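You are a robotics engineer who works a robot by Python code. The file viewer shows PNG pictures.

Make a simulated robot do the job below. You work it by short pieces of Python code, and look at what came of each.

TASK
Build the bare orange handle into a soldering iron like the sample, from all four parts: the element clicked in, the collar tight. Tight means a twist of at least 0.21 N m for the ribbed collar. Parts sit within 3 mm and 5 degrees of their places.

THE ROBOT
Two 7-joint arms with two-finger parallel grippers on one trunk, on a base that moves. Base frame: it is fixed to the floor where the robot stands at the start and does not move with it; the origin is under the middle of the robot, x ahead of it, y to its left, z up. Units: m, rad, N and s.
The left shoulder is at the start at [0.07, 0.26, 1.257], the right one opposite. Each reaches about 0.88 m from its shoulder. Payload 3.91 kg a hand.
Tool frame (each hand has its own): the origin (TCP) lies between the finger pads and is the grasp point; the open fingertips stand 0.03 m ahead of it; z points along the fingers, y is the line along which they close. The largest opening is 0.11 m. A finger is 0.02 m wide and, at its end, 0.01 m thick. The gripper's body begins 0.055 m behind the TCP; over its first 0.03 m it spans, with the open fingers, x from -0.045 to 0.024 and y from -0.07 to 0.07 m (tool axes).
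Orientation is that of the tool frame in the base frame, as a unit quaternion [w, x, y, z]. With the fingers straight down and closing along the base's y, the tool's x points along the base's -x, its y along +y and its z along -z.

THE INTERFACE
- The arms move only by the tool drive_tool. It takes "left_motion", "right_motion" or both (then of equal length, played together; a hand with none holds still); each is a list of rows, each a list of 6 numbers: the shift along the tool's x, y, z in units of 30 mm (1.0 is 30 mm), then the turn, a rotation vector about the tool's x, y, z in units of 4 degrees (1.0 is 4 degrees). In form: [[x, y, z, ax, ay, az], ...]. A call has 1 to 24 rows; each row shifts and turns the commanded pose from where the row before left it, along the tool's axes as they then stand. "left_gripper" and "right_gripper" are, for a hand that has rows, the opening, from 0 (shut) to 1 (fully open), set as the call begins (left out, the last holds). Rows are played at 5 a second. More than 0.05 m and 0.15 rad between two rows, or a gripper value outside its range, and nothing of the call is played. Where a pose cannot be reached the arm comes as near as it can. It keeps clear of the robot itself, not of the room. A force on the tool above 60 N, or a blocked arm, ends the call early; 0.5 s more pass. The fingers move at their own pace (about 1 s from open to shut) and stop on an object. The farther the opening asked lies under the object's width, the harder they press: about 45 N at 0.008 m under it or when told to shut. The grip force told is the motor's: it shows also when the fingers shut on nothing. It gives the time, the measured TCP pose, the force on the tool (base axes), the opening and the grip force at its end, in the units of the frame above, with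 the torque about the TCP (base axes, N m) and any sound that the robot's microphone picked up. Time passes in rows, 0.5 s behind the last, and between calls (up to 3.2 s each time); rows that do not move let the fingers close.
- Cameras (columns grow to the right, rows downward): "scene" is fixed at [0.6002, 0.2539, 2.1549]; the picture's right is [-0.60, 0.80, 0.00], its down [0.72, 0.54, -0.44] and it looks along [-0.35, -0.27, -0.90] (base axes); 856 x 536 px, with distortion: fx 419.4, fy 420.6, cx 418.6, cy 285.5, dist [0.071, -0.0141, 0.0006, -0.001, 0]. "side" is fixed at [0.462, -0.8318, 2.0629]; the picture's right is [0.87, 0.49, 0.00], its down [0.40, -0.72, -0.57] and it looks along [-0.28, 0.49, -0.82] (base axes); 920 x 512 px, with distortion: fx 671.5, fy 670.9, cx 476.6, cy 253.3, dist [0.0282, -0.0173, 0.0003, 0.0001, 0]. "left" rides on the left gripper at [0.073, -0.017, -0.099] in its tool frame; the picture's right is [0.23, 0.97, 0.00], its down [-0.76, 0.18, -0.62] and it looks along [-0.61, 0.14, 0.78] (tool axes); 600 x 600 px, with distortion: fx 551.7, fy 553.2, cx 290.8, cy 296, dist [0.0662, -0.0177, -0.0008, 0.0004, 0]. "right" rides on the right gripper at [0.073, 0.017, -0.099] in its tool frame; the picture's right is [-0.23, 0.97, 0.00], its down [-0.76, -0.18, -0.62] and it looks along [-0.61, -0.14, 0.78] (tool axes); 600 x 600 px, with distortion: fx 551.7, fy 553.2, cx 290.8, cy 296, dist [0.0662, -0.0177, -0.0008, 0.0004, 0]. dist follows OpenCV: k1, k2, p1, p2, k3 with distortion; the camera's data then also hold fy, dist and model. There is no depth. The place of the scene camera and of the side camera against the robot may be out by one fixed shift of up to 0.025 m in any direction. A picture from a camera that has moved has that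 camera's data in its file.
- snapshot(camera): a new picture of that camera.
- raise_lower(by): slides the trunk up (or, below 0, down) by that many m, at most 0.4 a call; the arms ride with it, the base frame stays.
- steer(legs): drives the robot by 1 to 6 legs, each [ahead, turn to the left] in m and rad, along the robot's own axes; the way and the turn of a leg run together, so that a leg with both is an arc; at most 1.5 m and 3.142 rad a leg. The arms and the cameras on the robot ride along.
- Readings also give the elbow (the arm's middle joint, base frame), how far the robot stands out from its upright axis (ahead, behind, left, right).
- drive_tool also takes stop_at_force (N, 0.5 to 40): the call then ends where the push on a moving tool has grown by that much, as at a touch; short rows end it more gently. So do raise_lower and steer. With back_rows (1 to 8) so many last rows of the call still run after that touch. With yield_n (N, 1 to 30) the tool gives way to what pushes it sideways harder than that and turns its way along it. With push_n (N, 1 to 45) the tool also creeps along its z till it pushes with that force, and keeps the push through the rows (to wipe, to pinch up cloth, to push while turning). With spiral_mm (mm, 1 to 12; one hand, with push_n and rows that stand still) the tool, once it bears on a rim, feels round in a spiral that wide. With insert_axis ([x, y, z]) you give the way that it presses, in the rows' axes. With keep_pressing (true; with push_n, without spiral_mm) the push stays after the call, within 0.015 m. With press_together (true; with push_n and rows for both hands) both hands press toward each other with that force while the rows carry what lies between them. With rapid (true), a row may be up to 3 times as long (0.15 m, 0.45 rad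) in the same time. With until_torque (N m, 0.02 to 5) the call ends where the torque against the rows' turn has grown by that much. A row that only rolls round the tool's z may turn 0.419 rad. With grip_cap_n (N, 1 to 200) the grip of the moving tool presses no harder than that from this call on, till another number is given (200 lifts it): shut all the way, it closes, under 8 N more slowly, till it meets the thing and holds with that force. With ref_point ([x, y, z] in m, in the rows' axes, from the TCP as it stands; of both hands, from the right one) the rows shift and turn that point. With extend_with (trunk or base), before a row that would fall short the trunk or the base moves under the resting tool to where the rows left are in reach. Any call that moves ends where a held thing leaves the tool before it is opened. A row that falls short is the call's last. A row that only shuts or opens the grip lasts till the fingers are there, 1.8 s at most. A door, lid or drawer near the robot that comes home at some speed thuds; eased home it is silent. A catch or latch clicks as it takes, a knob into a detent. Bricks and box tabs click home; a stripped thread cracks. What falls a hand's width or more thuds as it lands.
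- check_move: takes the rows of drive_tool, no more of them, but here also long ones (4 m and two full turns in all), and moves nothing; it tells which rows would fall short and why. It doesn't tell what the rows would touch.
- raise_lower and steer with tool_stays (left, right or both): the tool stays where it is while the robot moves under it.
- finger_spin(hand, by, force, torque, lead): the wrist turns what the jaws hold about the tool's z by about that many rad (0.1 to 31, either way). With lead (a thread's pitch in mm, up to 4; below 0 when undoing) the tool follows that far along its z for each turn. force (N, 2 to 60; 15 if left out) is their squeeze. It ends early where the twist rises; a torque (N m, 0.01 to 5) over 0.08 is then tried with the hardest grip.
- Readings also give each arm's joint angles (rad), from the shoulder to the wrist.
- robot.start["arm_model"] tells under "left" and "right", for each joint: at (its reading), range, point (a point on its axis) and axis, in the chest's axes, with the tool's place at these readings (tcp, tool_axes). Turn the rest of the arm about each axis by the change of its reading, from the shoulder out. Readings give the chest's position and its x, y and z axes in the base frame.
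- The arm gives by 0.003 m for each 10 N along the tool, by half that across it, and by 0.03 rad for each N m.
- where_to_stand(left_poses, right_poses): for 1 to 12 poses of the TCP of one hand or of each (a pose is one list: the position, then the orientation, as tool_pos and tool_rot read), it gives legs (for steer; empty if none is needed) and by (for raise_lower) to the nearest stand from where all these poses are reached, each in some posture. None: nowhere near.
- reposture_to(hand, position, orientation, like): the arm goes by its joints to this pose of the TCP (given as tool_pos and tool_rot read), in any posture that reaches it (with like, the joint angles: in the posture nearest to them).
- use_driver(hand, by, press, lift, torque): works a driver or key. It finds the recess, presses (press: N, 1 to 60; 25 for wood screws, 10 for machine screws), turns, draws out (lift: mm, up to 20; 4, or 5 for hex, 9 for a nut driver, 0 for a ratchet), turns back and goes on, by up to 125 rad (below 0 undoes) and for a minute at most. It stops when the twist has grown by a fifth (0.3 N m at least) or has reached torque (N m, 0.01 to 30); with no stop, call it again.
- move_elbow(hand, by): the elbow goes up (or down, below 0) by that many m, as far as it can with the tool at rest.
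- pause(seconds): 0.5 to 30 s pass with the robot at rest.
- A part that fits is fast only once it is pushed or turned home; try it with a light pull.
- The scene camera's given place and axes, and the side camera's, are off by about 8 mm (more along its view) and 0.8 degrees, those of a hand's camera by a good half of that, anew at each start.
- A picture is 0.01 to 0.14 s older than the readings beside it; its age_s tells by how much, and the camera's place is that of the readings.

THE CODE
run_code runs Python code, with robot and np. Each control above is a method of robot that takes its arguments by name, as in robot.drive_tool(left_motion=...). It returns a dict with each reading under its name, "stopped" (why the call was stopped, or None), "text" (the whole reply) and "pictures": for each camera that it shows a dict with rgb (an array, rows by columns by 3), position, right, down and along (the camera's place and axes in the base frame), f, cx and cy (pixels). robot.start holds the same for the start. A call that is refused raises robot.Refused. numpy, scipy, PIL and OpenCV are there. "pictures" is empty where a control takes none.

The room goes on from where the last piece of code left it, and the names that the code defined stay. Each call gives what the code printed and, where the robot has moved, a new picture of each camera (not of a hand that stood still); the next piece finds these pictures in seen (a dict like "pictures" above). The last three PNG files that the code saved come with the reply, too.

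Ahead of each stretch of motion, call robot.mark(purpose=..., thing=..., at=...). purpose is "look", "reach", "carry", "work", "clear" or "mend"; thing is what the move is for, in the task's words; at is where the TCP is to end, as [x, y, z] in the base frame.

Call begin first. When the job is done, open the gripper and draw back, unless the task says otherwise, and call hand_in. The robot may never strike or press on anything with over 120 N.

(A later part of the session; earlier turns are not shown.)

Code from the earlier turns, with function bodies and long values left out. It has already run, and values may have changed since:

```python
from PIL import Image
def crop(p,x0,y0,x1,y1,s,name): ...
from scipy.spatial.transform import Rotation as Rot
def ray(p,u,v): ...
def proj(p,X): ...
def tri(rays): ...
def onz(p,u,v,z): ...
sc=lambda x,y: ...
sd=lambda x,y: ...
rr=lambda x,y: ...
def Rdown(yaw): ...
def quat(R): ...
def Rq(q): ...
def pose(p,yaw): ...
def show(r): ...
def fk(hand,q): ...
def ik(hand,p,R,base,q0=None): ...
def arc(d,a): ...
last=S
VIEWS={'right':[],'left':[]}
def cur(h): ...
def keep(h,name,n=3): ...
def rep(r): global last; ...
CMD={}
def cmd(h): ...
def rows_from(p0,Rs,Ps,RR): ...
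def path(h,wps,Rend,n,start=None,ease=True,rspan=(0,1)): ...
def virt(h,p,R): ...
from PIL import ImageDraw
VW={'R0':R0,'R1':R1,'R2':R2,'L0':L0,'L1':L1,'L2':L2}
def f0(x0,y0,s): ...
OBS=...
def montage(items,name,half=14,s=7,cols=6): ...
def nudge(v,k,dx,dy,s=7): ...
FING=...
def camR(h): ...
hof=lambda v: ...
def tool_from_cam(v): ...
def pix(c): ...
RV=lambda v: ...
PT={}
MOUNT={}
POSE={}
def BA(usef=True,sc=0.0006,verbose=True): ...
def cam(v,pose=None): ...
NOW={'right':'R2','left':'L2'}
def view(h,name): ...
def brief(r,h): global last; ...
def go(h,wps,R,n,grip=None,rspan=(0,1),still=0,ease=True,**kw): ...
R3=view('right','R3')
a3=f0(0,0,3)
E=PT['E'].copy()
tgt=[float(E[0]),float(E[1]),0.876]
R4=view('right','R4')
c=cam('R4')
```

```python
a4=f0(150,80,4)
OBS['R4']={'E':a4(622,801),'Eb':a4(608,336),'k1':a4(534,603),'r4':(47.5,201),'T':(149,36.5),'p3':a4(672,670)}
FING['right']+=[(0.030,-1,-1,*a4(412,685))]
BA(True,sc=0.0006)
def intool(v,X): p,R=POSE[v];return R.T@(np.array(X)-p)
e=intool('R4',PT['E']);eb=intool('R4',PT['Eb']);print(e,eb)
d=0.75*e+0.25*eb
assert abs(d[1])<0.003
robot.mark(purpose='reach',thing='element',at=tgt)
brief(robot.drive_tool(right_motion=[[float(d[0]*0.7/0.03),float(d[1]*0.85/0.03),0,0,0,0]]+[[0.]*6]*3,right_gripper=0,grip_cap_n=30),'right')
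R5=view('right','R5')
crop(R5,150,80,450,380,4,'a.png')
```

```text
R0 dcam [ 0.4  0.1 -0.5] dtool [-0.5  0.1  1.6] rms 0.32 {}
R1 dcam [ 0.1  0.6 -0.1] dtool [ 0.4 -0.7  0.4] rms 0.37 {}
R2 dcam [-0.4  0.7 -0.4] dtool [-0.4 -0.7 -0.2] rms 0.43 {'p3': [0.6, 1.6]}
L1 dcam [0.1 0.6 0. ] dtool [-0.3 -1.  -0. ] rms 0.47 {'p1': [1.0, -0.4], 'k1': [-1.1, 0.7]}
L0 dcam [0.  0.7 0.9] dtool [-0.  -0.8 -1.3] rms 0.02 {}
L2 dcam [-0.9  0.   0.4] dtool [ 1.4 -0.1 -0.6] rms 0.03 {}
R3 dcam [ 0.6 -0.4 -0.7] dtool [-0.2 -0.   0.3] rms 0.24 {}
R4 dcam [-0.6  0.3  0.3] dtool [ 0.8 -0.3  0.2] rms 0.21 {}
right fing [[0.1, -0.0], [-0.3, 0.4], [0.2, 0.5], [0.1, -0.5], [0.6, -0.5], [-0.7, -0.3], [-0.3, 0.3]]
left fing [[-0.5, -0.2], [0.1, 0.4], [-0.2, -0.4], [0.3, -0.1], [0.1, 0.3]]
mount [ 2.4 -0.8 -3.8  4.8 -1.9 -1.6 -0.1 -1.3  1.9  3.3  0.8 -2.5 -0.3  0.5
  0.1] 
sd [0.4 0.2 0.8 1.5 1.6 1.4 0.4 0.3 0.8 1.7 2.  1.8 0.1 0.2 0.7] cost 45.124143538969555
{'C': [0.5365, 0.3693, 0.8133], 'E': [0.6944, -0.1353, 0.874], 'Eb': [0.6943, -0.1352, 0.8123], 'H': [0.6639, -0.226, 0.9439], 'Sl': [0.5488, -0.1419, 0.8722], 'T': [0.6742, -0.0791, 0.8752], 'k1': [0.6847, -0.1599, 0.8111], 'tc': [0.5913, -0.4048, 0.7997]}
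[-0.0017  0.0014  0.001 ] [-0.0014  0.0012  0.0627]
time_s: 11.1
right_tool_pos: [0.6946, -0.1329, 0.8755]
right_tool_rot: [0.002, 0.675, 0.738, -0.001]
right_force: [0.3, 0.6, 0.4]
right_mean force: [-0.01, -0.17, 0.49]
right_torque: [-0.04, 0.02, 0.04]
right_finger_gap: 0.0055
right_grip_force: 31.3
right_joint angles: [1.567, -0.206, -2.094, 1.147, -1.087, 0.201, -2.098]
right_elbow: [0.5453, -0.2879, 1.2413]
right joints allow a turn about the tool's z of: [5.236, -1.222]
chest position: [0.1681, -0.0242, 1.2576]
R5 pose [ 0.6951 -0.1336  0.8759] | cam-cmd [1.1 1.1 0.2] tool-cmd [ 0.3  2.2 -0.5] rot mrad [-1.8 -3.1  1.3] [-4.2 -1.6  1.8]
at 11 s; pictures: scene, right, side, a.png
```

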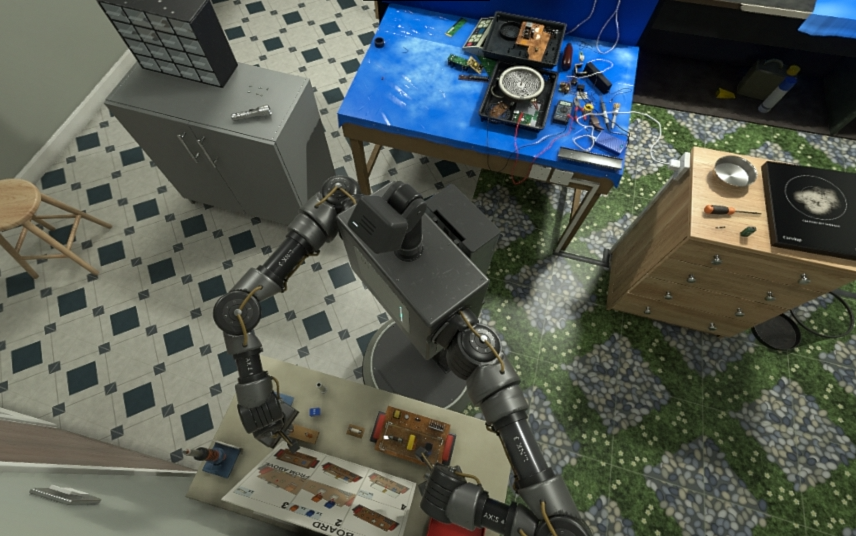

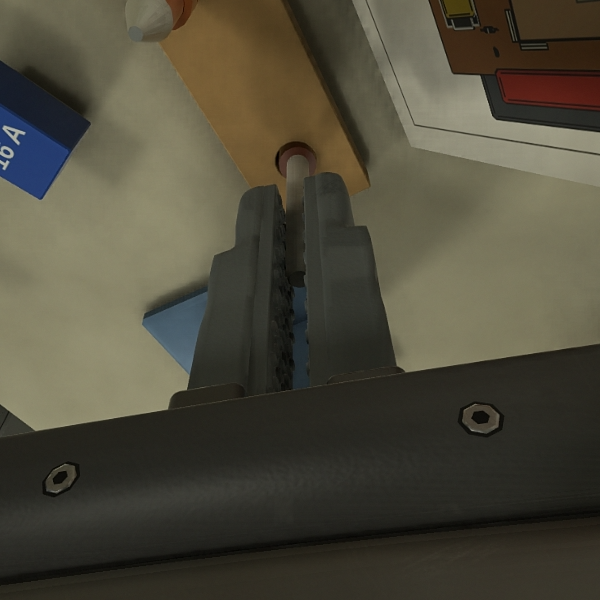

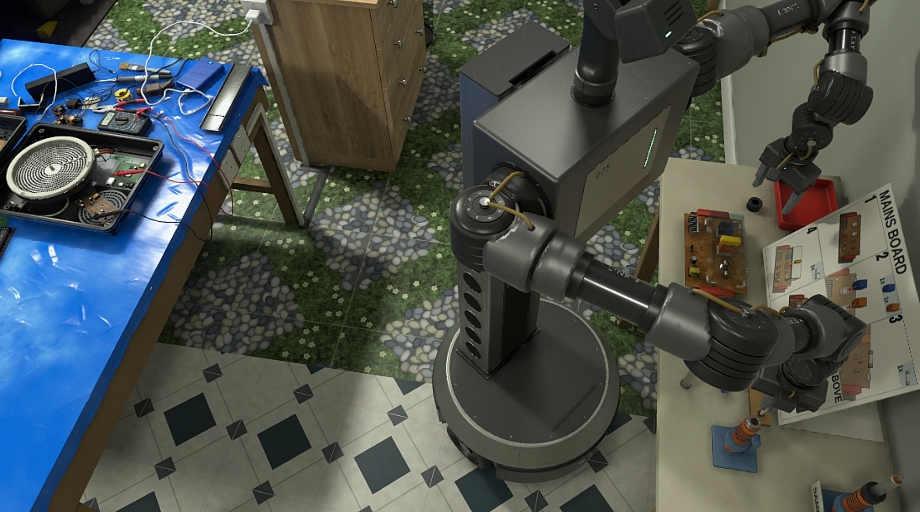

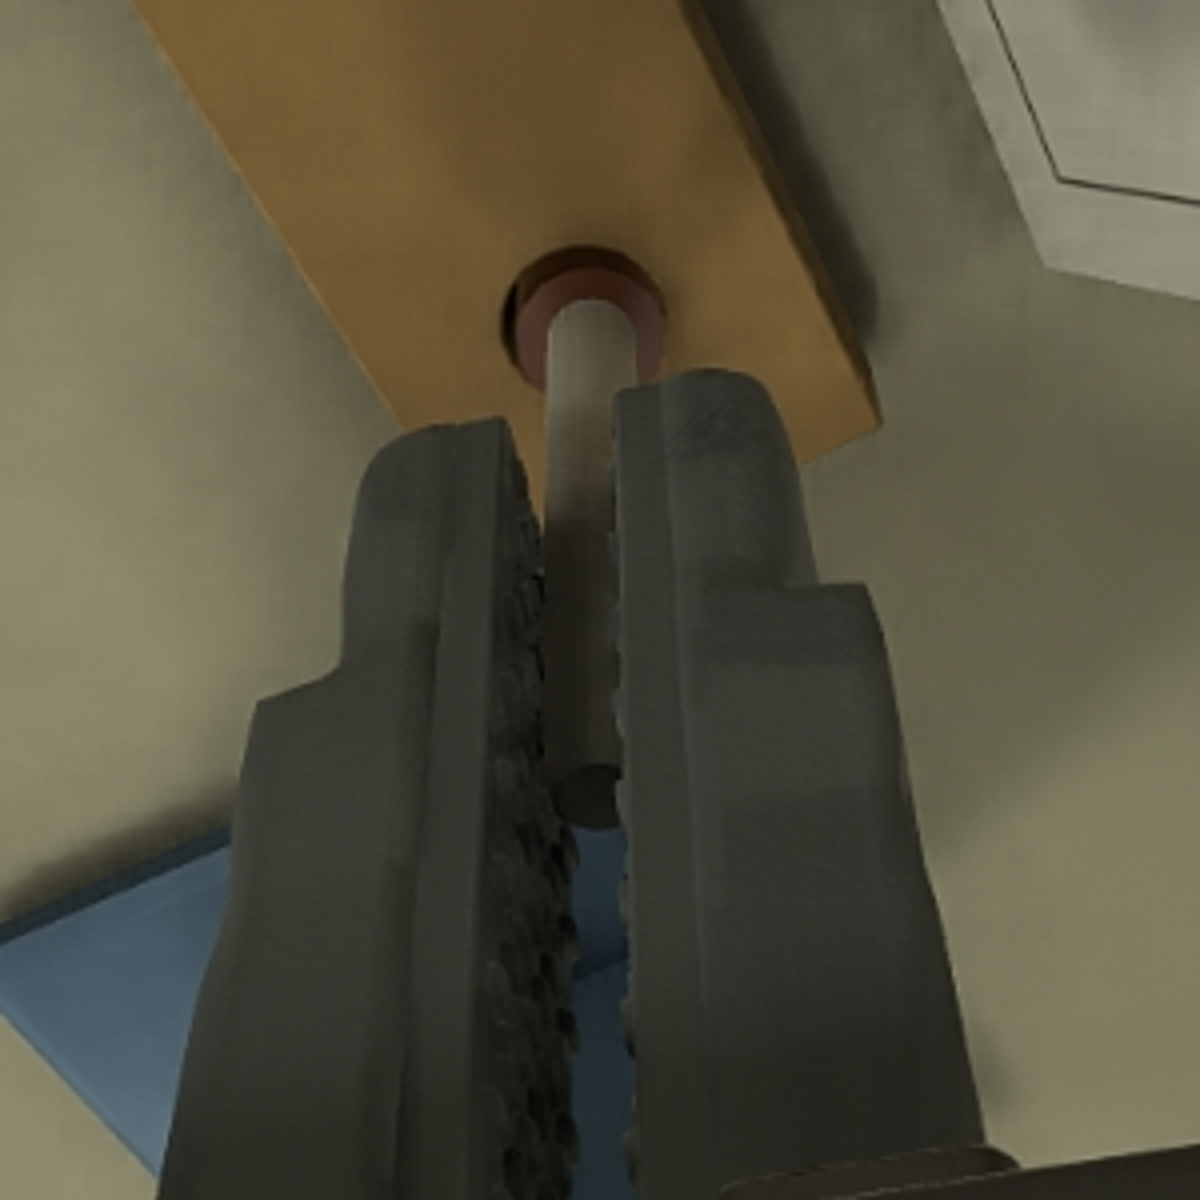

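```python
Hh=PT['H'].copy()
p5=POSE['R5'][0]
tgt=[float(Hh[0]),float(Hh[1]+0.0014),1.034]
robot.mark(purpose='carry',thing='element',at=tgt)
w=[[p5[0],p5[1],0.97],[p5[0]-0.004,p5[1]-0.012,1.048],[Hh[0]+0.003,Hh[1]+0.01,1.048],tgt]
path('right',w,Rdown(-85),16,start=POSE['R5']);print(np.c_[np.linalg.norm(path.P[:,:2]-Hh[:2],axis=1),path.P[:,2]-0.076-Hh[2]].T)
go('right',w,Rdown(-85),16,rspan=(0.2,0.9))
R6=view('right','R6')
c=cam('R6')
for k in PT:print(k,proj(c,PT[k]).round(1))
crop(R6,200,40,400,240,6,'a.png')
```

```text
[[ 0.0976  0.0976  0.0976  0.0976  0.0974  0.0968  0.0952  0.0926  0.0874
   0.0739  0.0542  0.0353  0.0194  0.0079  0.0029  0.0014]
 [-0.1411 -0.1332 -0.1209 -0.1049 -0.086  -0.0649 -0.0424 -0.0193  0.0034
   0.021   0.0279  0.0279  0.0265  0.0225  0.0165  0.0141]]
time_s: 14.8
right_tool_pos: [0.6646, -0.224, 1.0319]
right_tool_rot: [-0.001, 0.675, 0.738, 0.001]
right_force: [0.6, 0.3, -0.4]
right_torque: [0.0, -0.02, 0.0]
right_finger_gap: 0.0055
right_grip_force: 26.9
right_joint angles: [1.902, 0.103, -1.979, 1.597, -1.185, 0.321, -2.012]
right_elbow: [0.5122, -0.4024, 1.3691]
right joints allow a turn about the tool's z of: [5.061, -1.047]
chest position: [0.1689, -0.0235, 1.2569]
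R6 pose [ 0.6636 -0.2248  1.0317] | cam-cmd [-1.  -0.7 -2.4] tool-cmd [ 0.7  0.6 -2.1] rot mrad [4.3 1.4 2.2] [2.8 0.1 1.8]
C [ -555060.1 -1598390.7]
E [ 352.5 -225.7]
Eb [ 340.8 -212.8]
H [298.2 133. ]
Sl [ -41.5 -128.1]
T [ 265.7 -497.7]
k1 [ 323.7 -132.1]
k2 [ 194.9 -458.7]
k3 [ 286.3 -539.2]
p1 [209.3 -11.5]
p2 [280.5 122.1]
p3 [ 348.3 -100.2]
r1 [ 178.5 -255. ]
r2 [ 112.3 -326.4]
r3 [  86.7 -265.5]
r4 [ 152.4 -197.6]
tc [234.1 293.9]
at 15 s; pictures: scene, right, side, a.png
```

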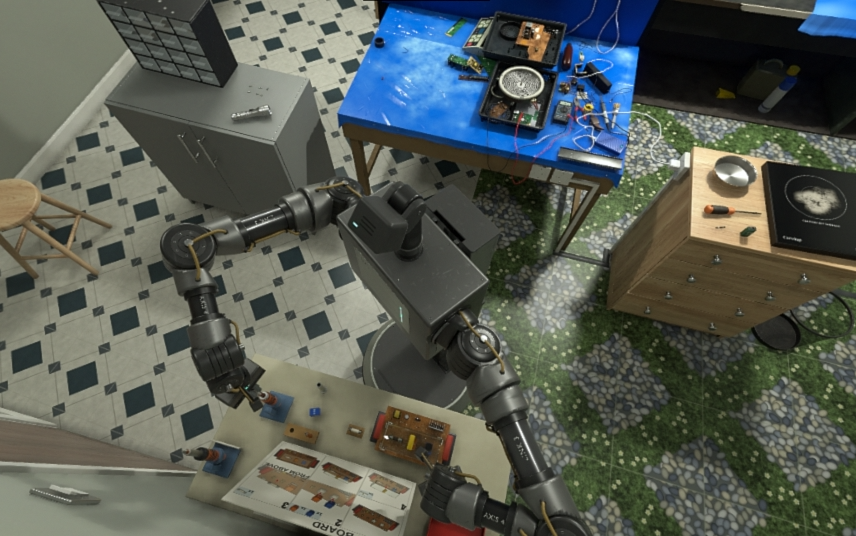

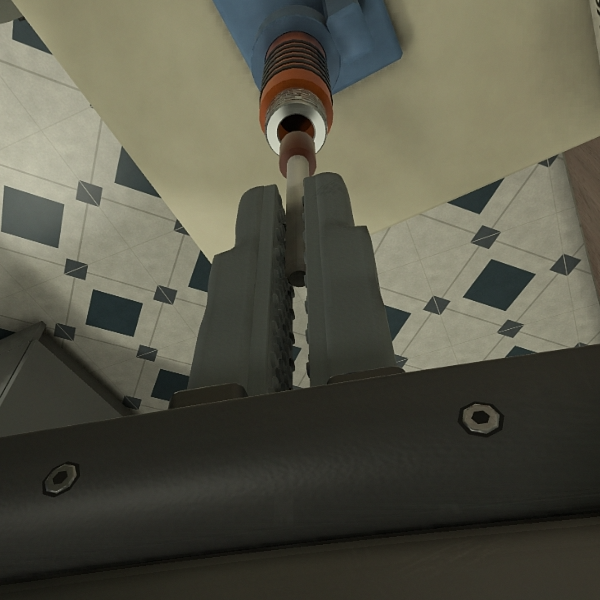

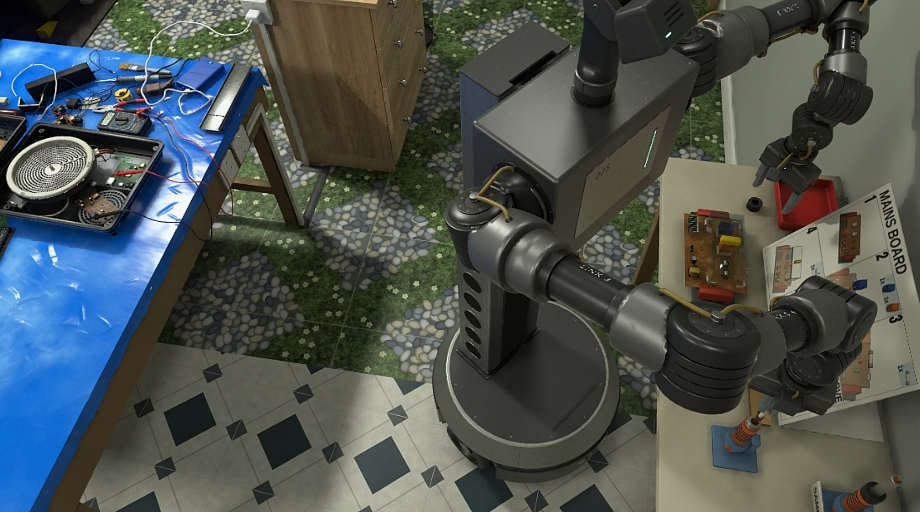

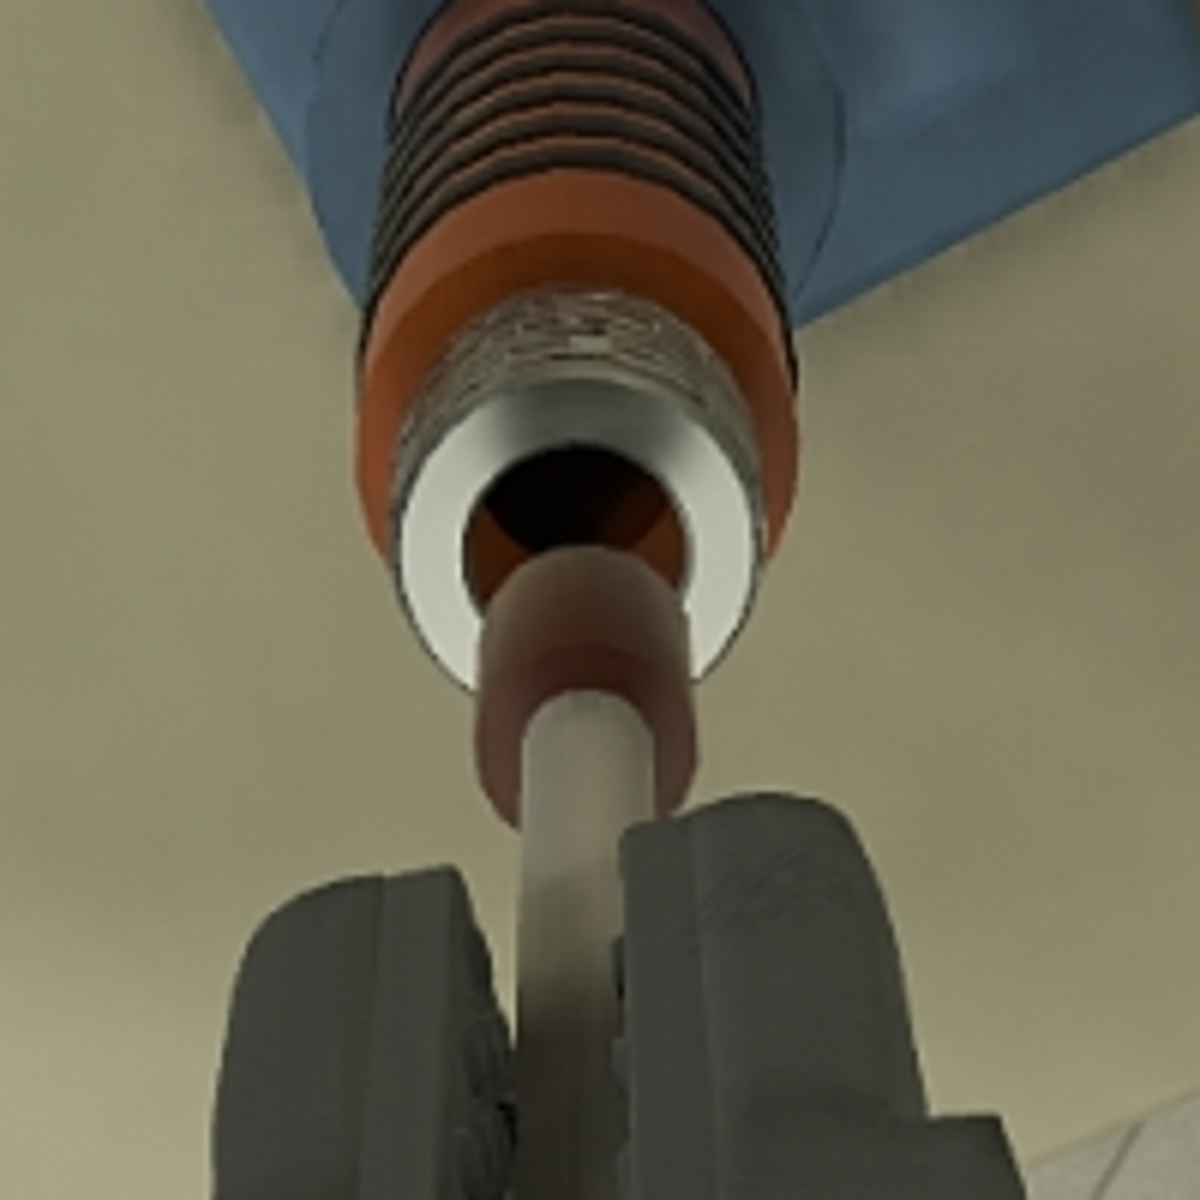

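```python
a6=f0(200,40,6)
OBS['R6']={'H':a6(577,553),'p4':(403.5,57)}
OBS['R5']={'Eb':a4(584,330),'r4':(41,199),'T':(136,33.5)}
BA(True,sc=0.0006)
def tray(h,u,v,z):
    c=dict(VIEWS[h][0]);M=MOUNT[h];c.update(position=M[0],right=M[1][:,0],down=M[1][:,1],along=M[1][:,2]);return onz(c,u,v,z)
print('R5',POSE['R5'][0],'R6',POSE['R6'][0])
print('elem top',tray('right',*a4(599,796),intool('R5',PT['E'])[2]),'hole',intool('R5',PT['Eb']))
for z in (0.064,0.0655):print('plug top',tray('right',*a6(587,750),z))
print('H',intool('R6',PT['H']))
def overlay(v,circles,box,s,name,gain=1.0):
    h=hof(v);M=MOUNT[h]
    im=Image.fromarray(np.clip(VW[v]['rgb']*gain,0,255).astype(np.uint8)).crop(box).resize((int((box[2]-box[0])*s),int((box[3]-box[1])*s)),Image.BICUBIC);d=ImageDraw.Draw(im)
    for c0,r,col in circles:
        t=np.linspace(0,2*np.pi,48,endpoint=False);X=np.array(c0)+r*np.stack([np.cos(t),np.sin(t),0*t],1)
        for u,w in (pix((X-M[0])@M[1])-box[:2]+.5)*s-.5:d.ellipse([u-1.2,w-1.2,u+1.2,w+1.2],fill=col)
    im.save(name)
pt=tray('right',*a6(587,750),0.065);hh=intool('R6',PT['H'])
overlay('R6',[(hh,0.007,'lime'),(hh,0.011,'lime'),(pt,0.006,'cyan'),(pt+[0,0,0.01],0.006,'yellow')],(240,80,360,200),9,'a.png')
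montage([(v,k,uv) for v in('R5','R6') for k,uv in OBS[v].items()],'b.png')
```

```text
R0 dcam [ 0.4  0.1 -0.5] dtool [-0.5  0.1  1.6] rms 0.32 {}
R1 dcam [ 0.1  0.6 -0.2] dtool [ 0.4 -0.6  0.4] rms 0.36 {}
R2 dcam [-0.5  0.8 -0.4] dtool [-0.5 -0.6 -0.2] rms 0.44 {'p3': [0.6, 1.6]}
L1 dcam [ 0.1  0.7 -0. ] dtool [-0.3 -1.  -0. ] rms 0.47 {'p1': [1.0, -0.4], 'k1': [-1.1, 0.8]}
L0 dcam [0.  0.6 0.9] dtool [-0.  -0.8 -1.3] rms 0.01 {}
L2 dcam [-0.9  0.1  0.4] dtool [ 1.4 -0.1 -0.6] rms 0.02 {}
R3 dcam [ 0.5 -0.3 -0.7] dtool [-0.3  0.1  0.3] rms 0.26 {}
R4 dcam [-0.6  0.6  0.3] dtool [ 0.8 -0.   0.2] rms 0.22 {}
R6 dcam [1.1 0.3 0.2] dtool [-0.5 -1.  -0.1] rms 0.11 {}
R5 dcam [-0.5  0.  -0.3] dtool [ 0.4 -1.1  0.4] rms 0.37 {}
right fing [[0.1, -0.0], [-0.3, 0.5], [0.2, 0.5], [0.1, -0.5], [0.6, -0.5], [-0.8, -0.3], [-0.3, 0.3]]
left fing [[-0.5, -0.2], [0.1, 0.4], [-0.2, -0.4], [0.3, -0.1], [0.1, 0.3]]
mount [ 2.3 -0.8 -3.8  4.5 -1.5 -1.7 -0.1 -1.3  1.9  3.1  1.2 -2.5 -0.3  0.5
  0.1] 
sd [0.4 0.2 0.8 1.5 1.6 1.4 0.4 0.3 0.8 1.7 2.  1.8 0.1 0.2 0.7] cost 52.8527111386073
{'C': [0.5365, 0.3695, 0.813], 'E': [0.6943, -0.1351, 0.8738], 'Eb': [0.6944, -0.1351, 0.8121], 'H': [0.6636, -0.2257, 0.944], 'Sl': [0.5487, -0.1418, 0.8722], 'T': [0.6741, -0.0789, 0.8751], 'k1': [0.6847, -0.1598, 0.8109], 'tc': [0.5912, -0.4046, 0.7994]}
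R5 [ 0.695  -0.134   0.8759] R6 [ 0.6641 -0.225   1.0318]
elem top [-0.0018 -0.      0.0021] hole [-0.0009 -0.0008  0.0639]
plug top [-0.0021 -0.0003  0.064 ]
plug top [-0.0028 -0.0004  0.0655]
H [-0.001  -0.0005  0.0878]
at 15 s; pictures: a.png, b.png
```

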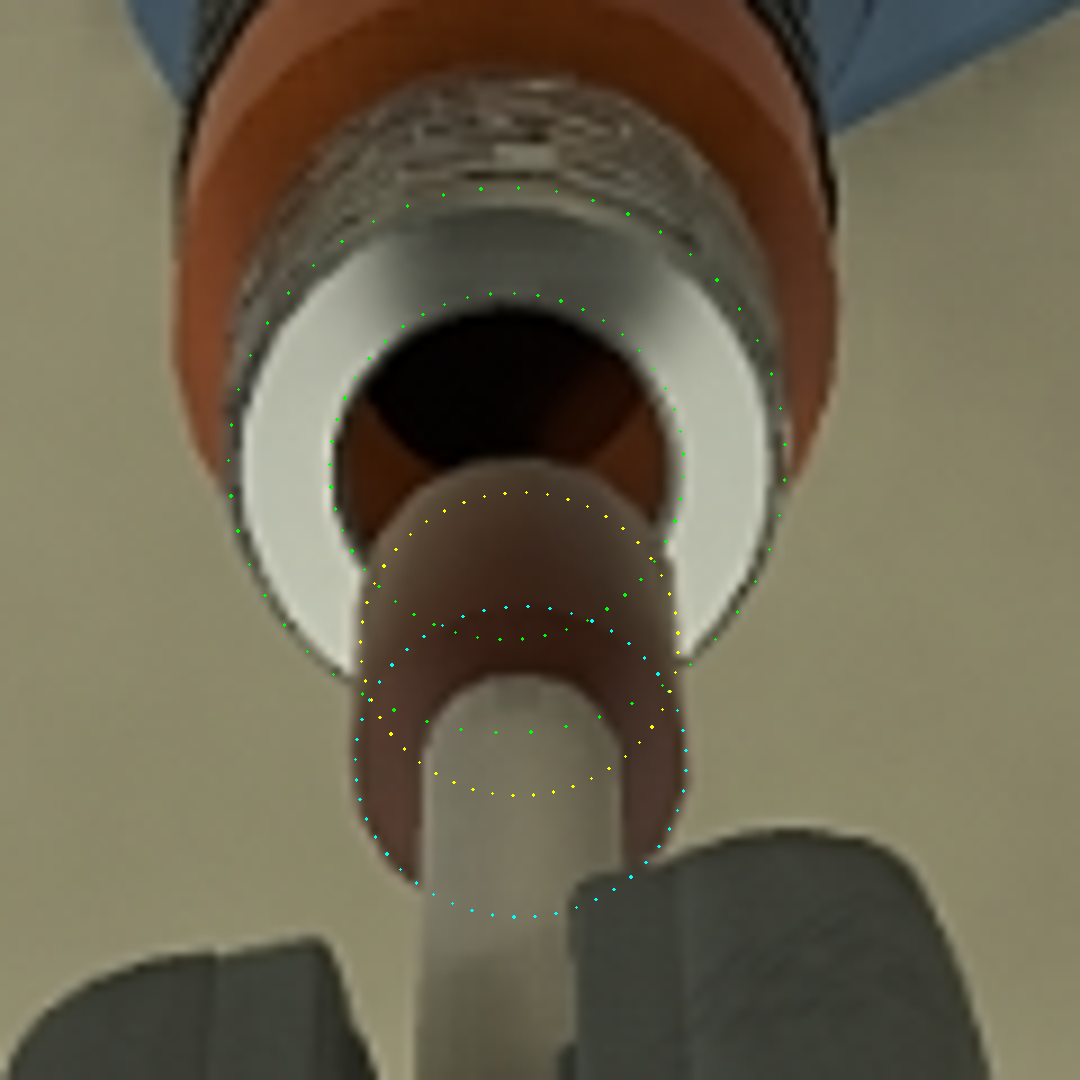

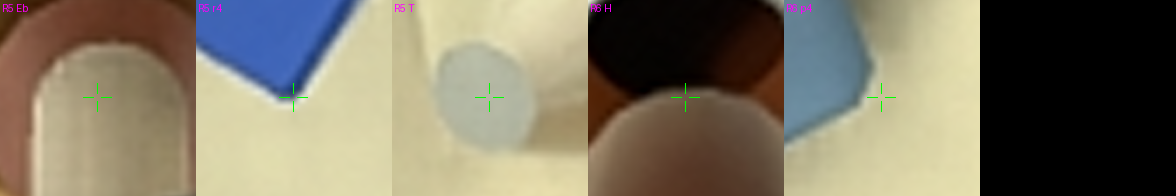

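```python
def mm(x=0,y=0,z=0,ax=0,ay=0,az=0): return [x/30,y/30,z/30,ax/4,ay/4,az/4]
robot.mark(purpose='work',thing='element',at=[0.664,-0.2245,1.007])
rows=[mm(0.4,-0.1,3),mm(0.2,0,4),mm(z=4)]+[mm(z=3)]*3+[mm(z=2)]*5
brief(robot.drive_tool(right_motion=rows,stop_at_force=4),'right')
R7=view('right','R7')
crop(R7,200,60,400,300,5,'a.png')
```

```text
time_s: 17.6
right_tool_pos: [0.6631, -0.2232, 1.0053]
right_tool_rot: [-0.001, 0.675, 0.737, 0.0]
right_force: [0.0, -0.7, -3.0]
right_torque: [-0.05, -0.01, -0.01]
right_finger_gap: 0.0055
right_grip_force: 26.3
right_joint angles: [1.854, 0.096, -2.0, 1.592, -1.162, 0.274, -2.011]
right_elbow: [0.5191, -0.3998, 1.35]
right joints allow a turn about the tool's z of: [5.061, -1.047]
chest position: [0.1689, -0.0236, 1.2569]
heard: snap
stopped in row 11 (right hand): the force on the tool changed by as much as was asked; the commanded pose now lies on the row's line, as far along as the tool got
R7 pose [ 0.6632 -0.2245  1.0053] | cam-cmd [ -0.7  -0.7 -28.7] tool-cmd [ -0.8   1.4 -28.7] rot mrad [ 3.3  0.8 -0.4] [1.4 1.5 0.5]
at 18 s; pictures: scene, right, side, a.png
```

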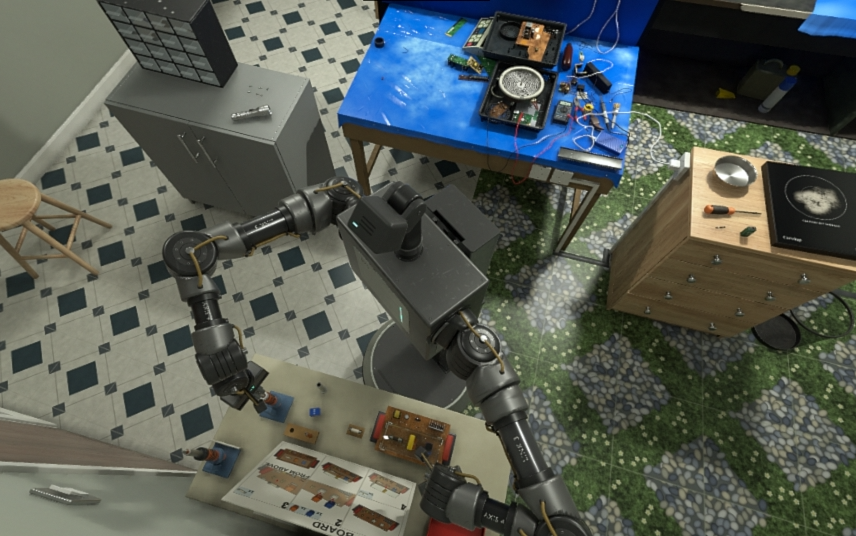

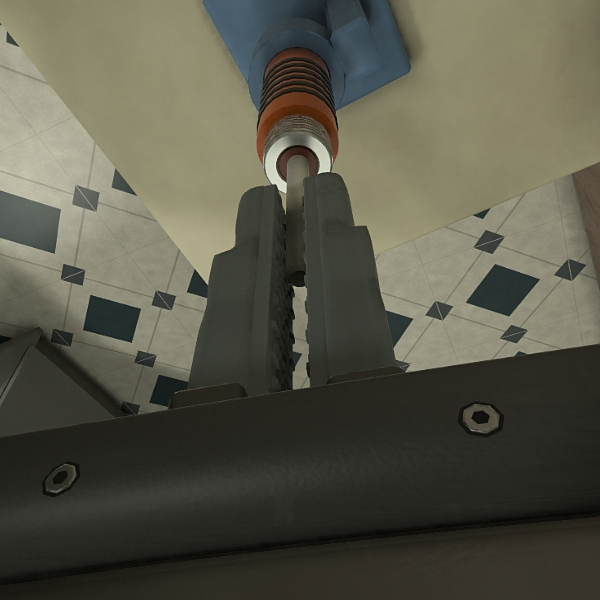

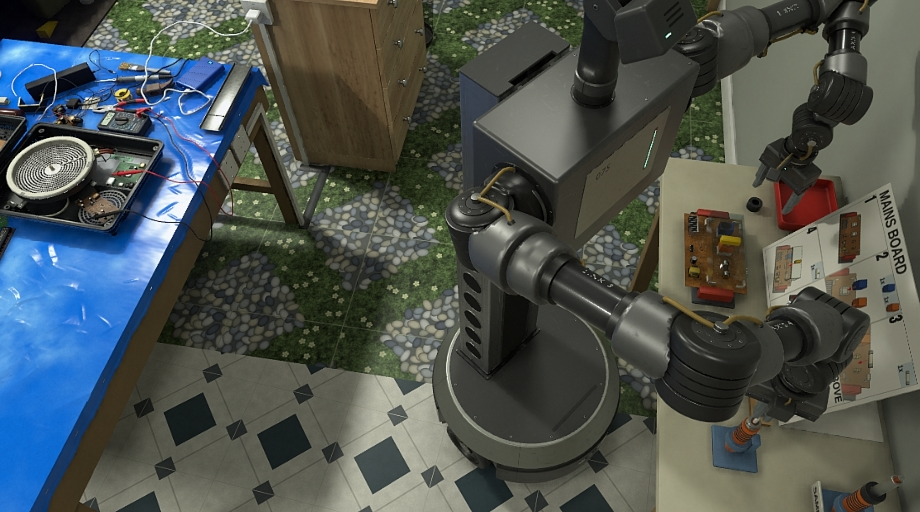

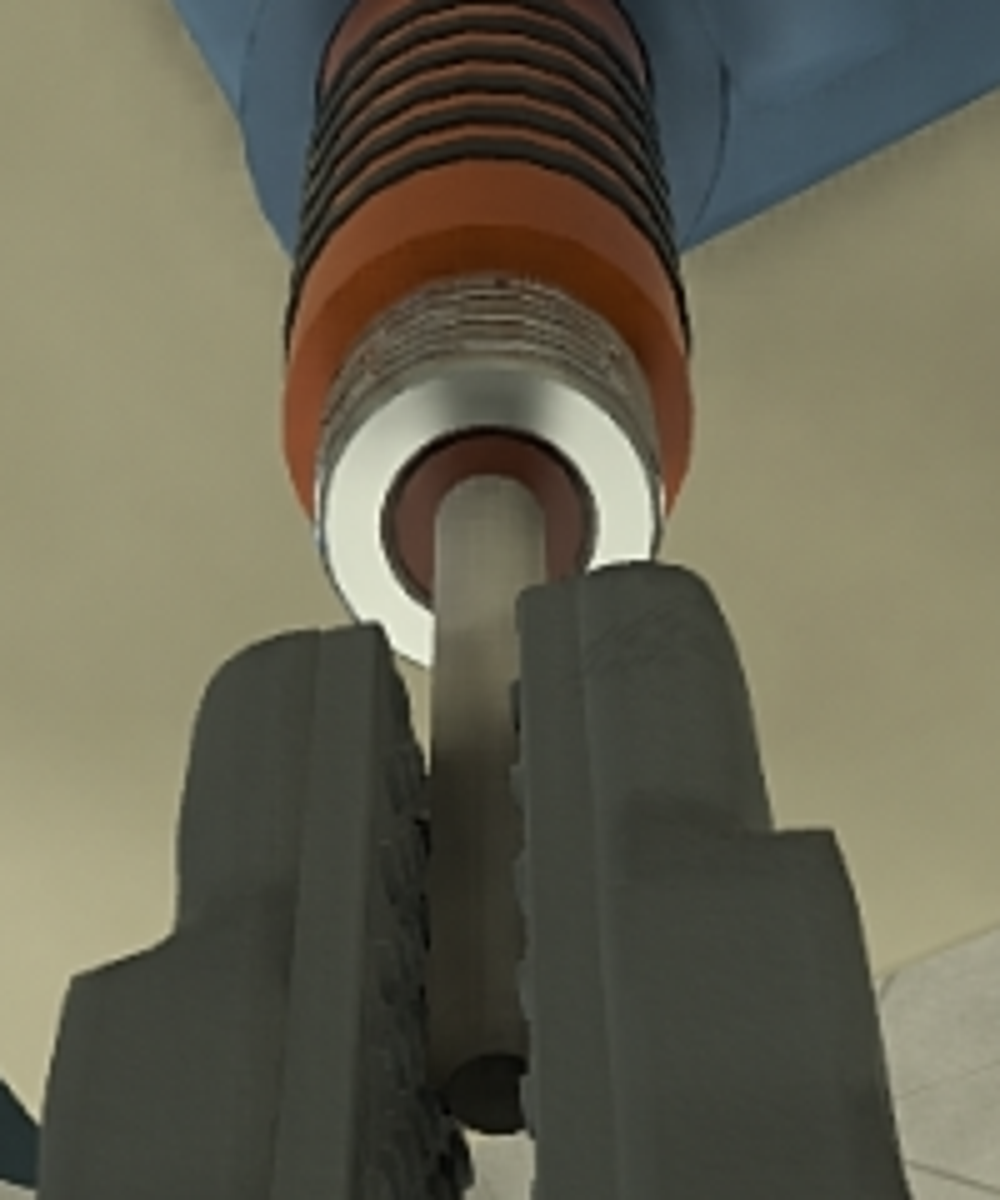

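```python
robot.mark(purpose='work',thing='element',at=[0.6632,-0.2245,1.005])
Z=[0.]*6
brief(robot.drive_tool(right_motion=[mm(z=1.2)]*3+[Z]*2,stop_at_force=14),'right')
R8=view('right','R8')
print()
brief(robot.drive_tool(right_motion=[mm(z=-1.3)]*3+[Z]*3),'right')
R9=view('right','R9')
crop(R8,200,60,400,300,4,'a.png');crop(R9,200,60,400,300,4,'b.png')
```

```text
time_s: 18.8
right_tool_pos: [0.6631, -0.2231, 1.0053]
right_tool_rot: [-0.001, 0.675, 0.737, 0.0]
right_force: [-1.1, -1.1, 7.0]
right_mean force: [-0.57, -1.39, 6.96]
right_torque: [-0.1, 0.05, 0.0]
right_finger_gap: 0.0055
right_grip_force: 26.6
right_joint angles: [1.852, 0.096, -2.0, 1.587, -1.162, 0.274, -2.014]
right_elbow: [0.5191, -0.3998, 1.35]
right joints allow a turn about the tool's z of: [5.061, -1.047]
chest position: [0.1688, -0.0221, 1.2564]
R8 pose [ 0.6632 -0.2244  1.0053] | cam-cmd [ -0.6  -0.7 -28.7] tool-cmd [ -0.8   1.5 -28.7] rot mrad [ 2.6  0.  -0.5] [1.4 1.5 0.5]

time_s: 20.1
right_tool_pos: [0.663, -0.223, 1.0053]
right_tool_rot: [0.0, 0.676, 0.737, -0.001]
right_force: [0.5, -1.7, 0.7]
right_mean force: [1.09, -1.72, 0.46]
right_torque: [-0.14, -0.06, -0.01]
right_finger_gap: 0.0055
right_grip_force: 26.9
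right_joint angles: [1.854, 0.094, -2.0, 1.592, -1.164, 0.272, -2.009]
right_elbow: [0.5191, -0.3998, 1.35]
right joints allow a turn about the tool's z of: [5.061, -1.047]
chest position: [0.1704, -0.023, 1.256]
R9 pose [ 0.6634 -0.2243  1.0055] | cam-cmd [ -0.3  -0.5 -28.4] tool-cmd [ -0.9   1.6 -28.7] rot mrad [-0.5 -0.5  0.4] [-1.5  1.4 -1. ]
at 20 s; pictures: scene, side, a.png, b.png
```

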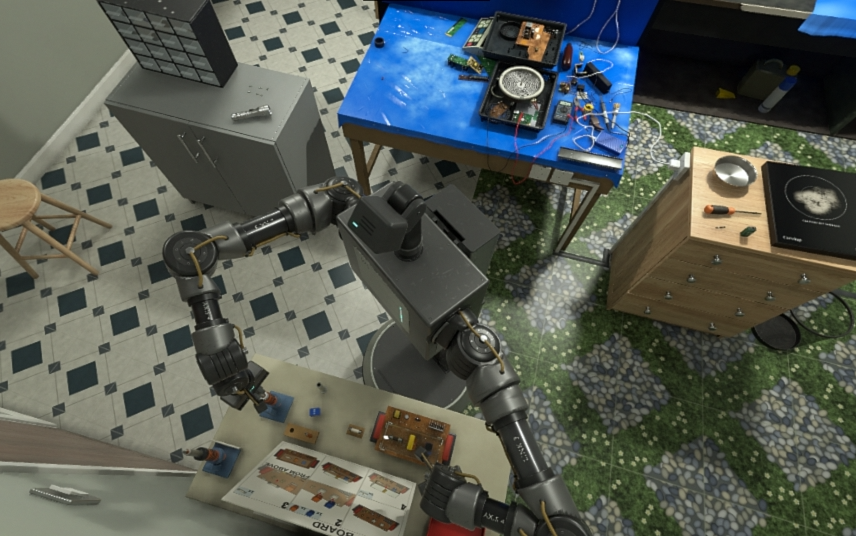

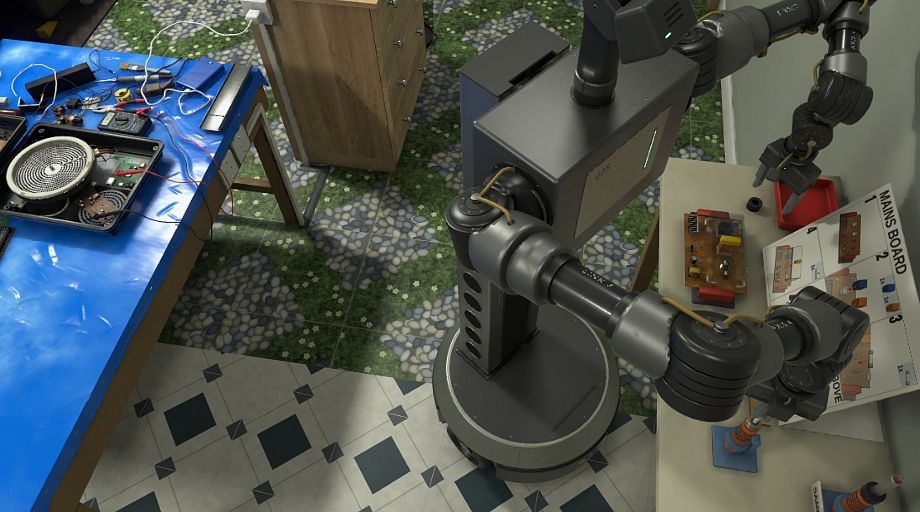

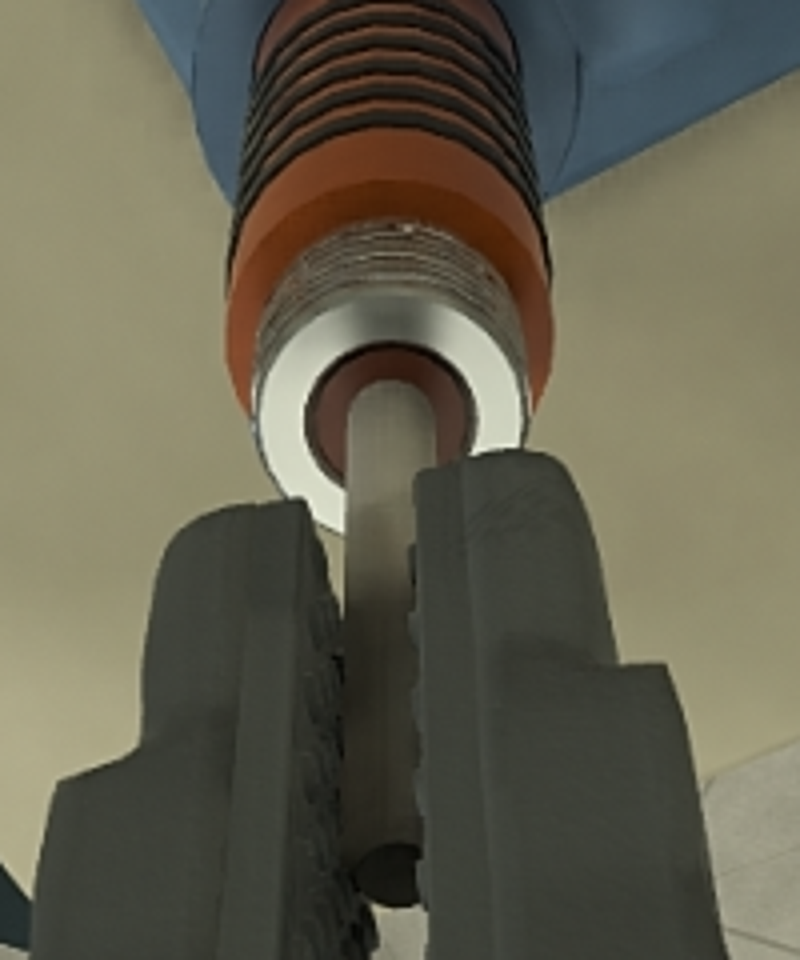

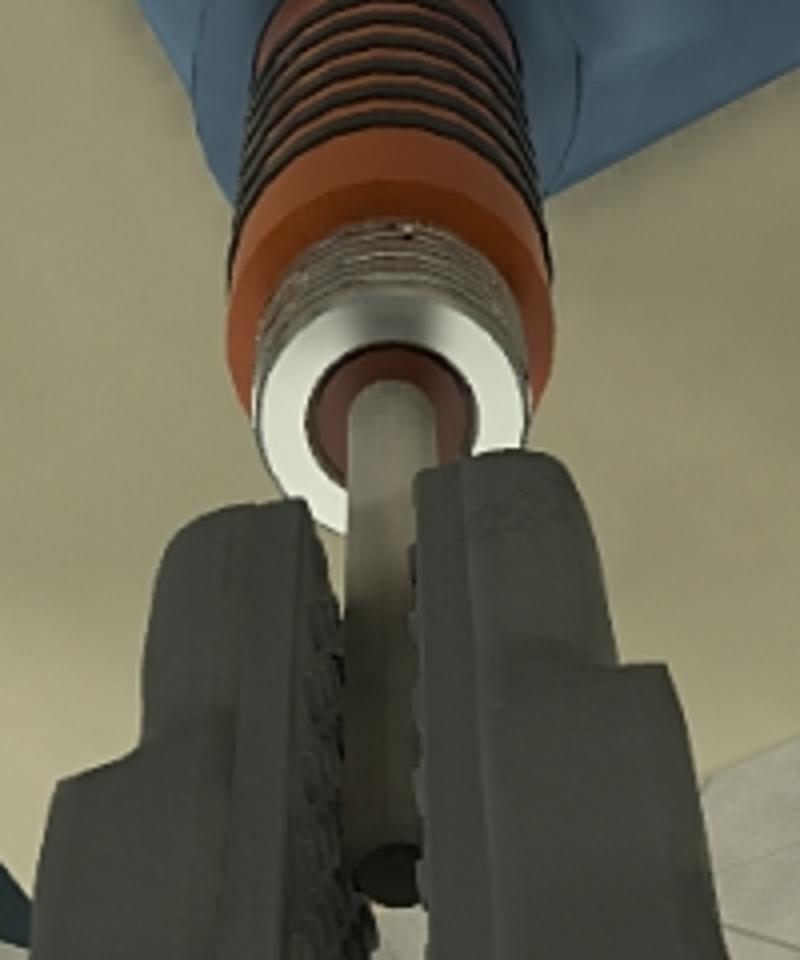

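```python
brief(robot.drive_tool(right_motion=[mm(z=-0.9)]*2+[Z]*3),'right')
R10=view('right','R10')
```

```text
time_s: 21.2
right_tool_pos: [0.6632, -0.2229, 1.0054]
right_tool_rot: [0.0, 0.676, 0.737, -0.002]
right_force: [-0.2, -1.8, -6.5]
right_mean force: [-0.77, -2.7, -6.18]
right_torque: [-0.16, -0.03, 0.0]
right_finger_gap: 0.0055
right_grip_force: 27.3
right_joint angles: [1.854, 0.093, -2.0, 1.59, -1.166, 0.276, -2.009]
right_elbow: [0.5183, -0.3982, 1.3513]
right joints allow a turn about the tool's z of: [5.061, -1.047]
chest position: [0.1708, -0.0235, 1.256]
R10 pose [ 0.6638 -0.2237  1.0056] | cam-cmd [  0.3   0.5 -28.3] tool-cmd [ -0.7   1.7 -28.6] rot mrad [-0.8  0.9  0. ] [-2.9  2.7 -1. ]
at 21 s; pictures: scene, side
```

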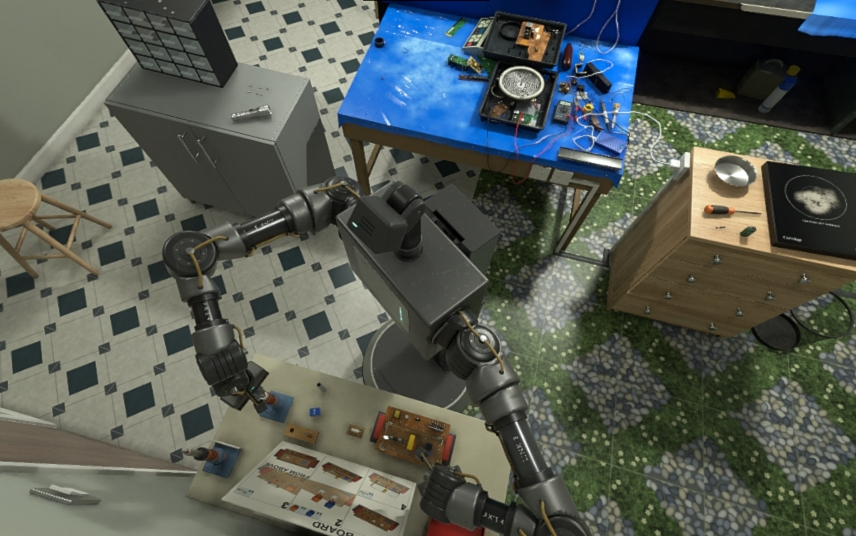

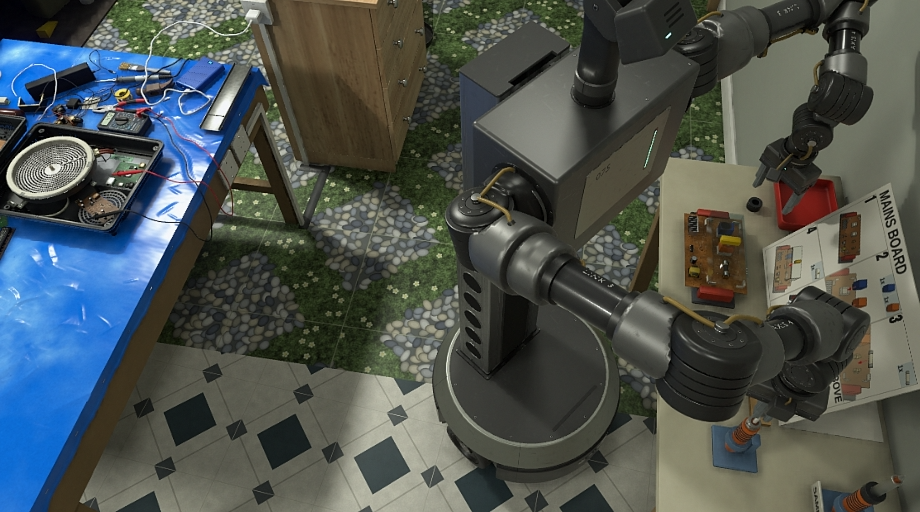

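```python
def ovw(v,circles,box,s,name,gain=1.0,ret=False):
    c=cam(v)
    im=Image.fromarray(np.clip(VW[v]['rgb']*gain,0,255).astype(np.uint8)).crop(box).resize((int((box[2]-box[0])*s),int((box[3]-box[1])*s)),Image.BICUBIC);d=ImageDraw.Draw(im)
    for c0,r,col in circles:
        t=np.linspace(0,2*np.pi,40,endpoint=False);X=np.array(c0)+r*np.stack([np.cos(t),np.sin(t),0*t],1)
        for u,w in (proj(c,X)-box[:2]+.5)*s-.5:d.ellipse([u-1.3,w-1.3,u+1.3,w+1.3],fill=col)
    if ret:return im
    im.save(name)
T=PT['T'].copy();Sl=PT['Sl'].copy()
tc=[([T[0],T[1],z],r,col) for z,r,col in[(0.8115,0.006,'lime'),(0.848,0.006,'cyan'),(0.862,0.0045,'yellow'),(0.875,0.0015,'red')]]
sc_=[([Sl[0],Sl[1],z],r,col) for z,r,col in[(0.80,0.0105,'lime'),(0.802,0.008,'cyan'),(0.872,0.008,'yellow'),(0.872,0.0055,'red')]]
im=Image.new('RGB',(1500,750))
im.paste(ovw('R2',tc,(440,0,515,75),10,'',1.2,True),(0,0));im.paste(ovw('R0',tc,(412,265,462,315),15,'',1.2,True),(750,0));im.save('a.png')
im=Image.new('RGB',(1500,750))
im.paste(ovw('R2',sc_,(160,0,235,75),10,'',1.2,True),(0,0));im.paste(ovw('R0',sc_,(330,163,405,238),10,'',1.2,True),(750,0));im.save('b.png')
```

```text
at 21 s; pictures: a.png, b.png
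```

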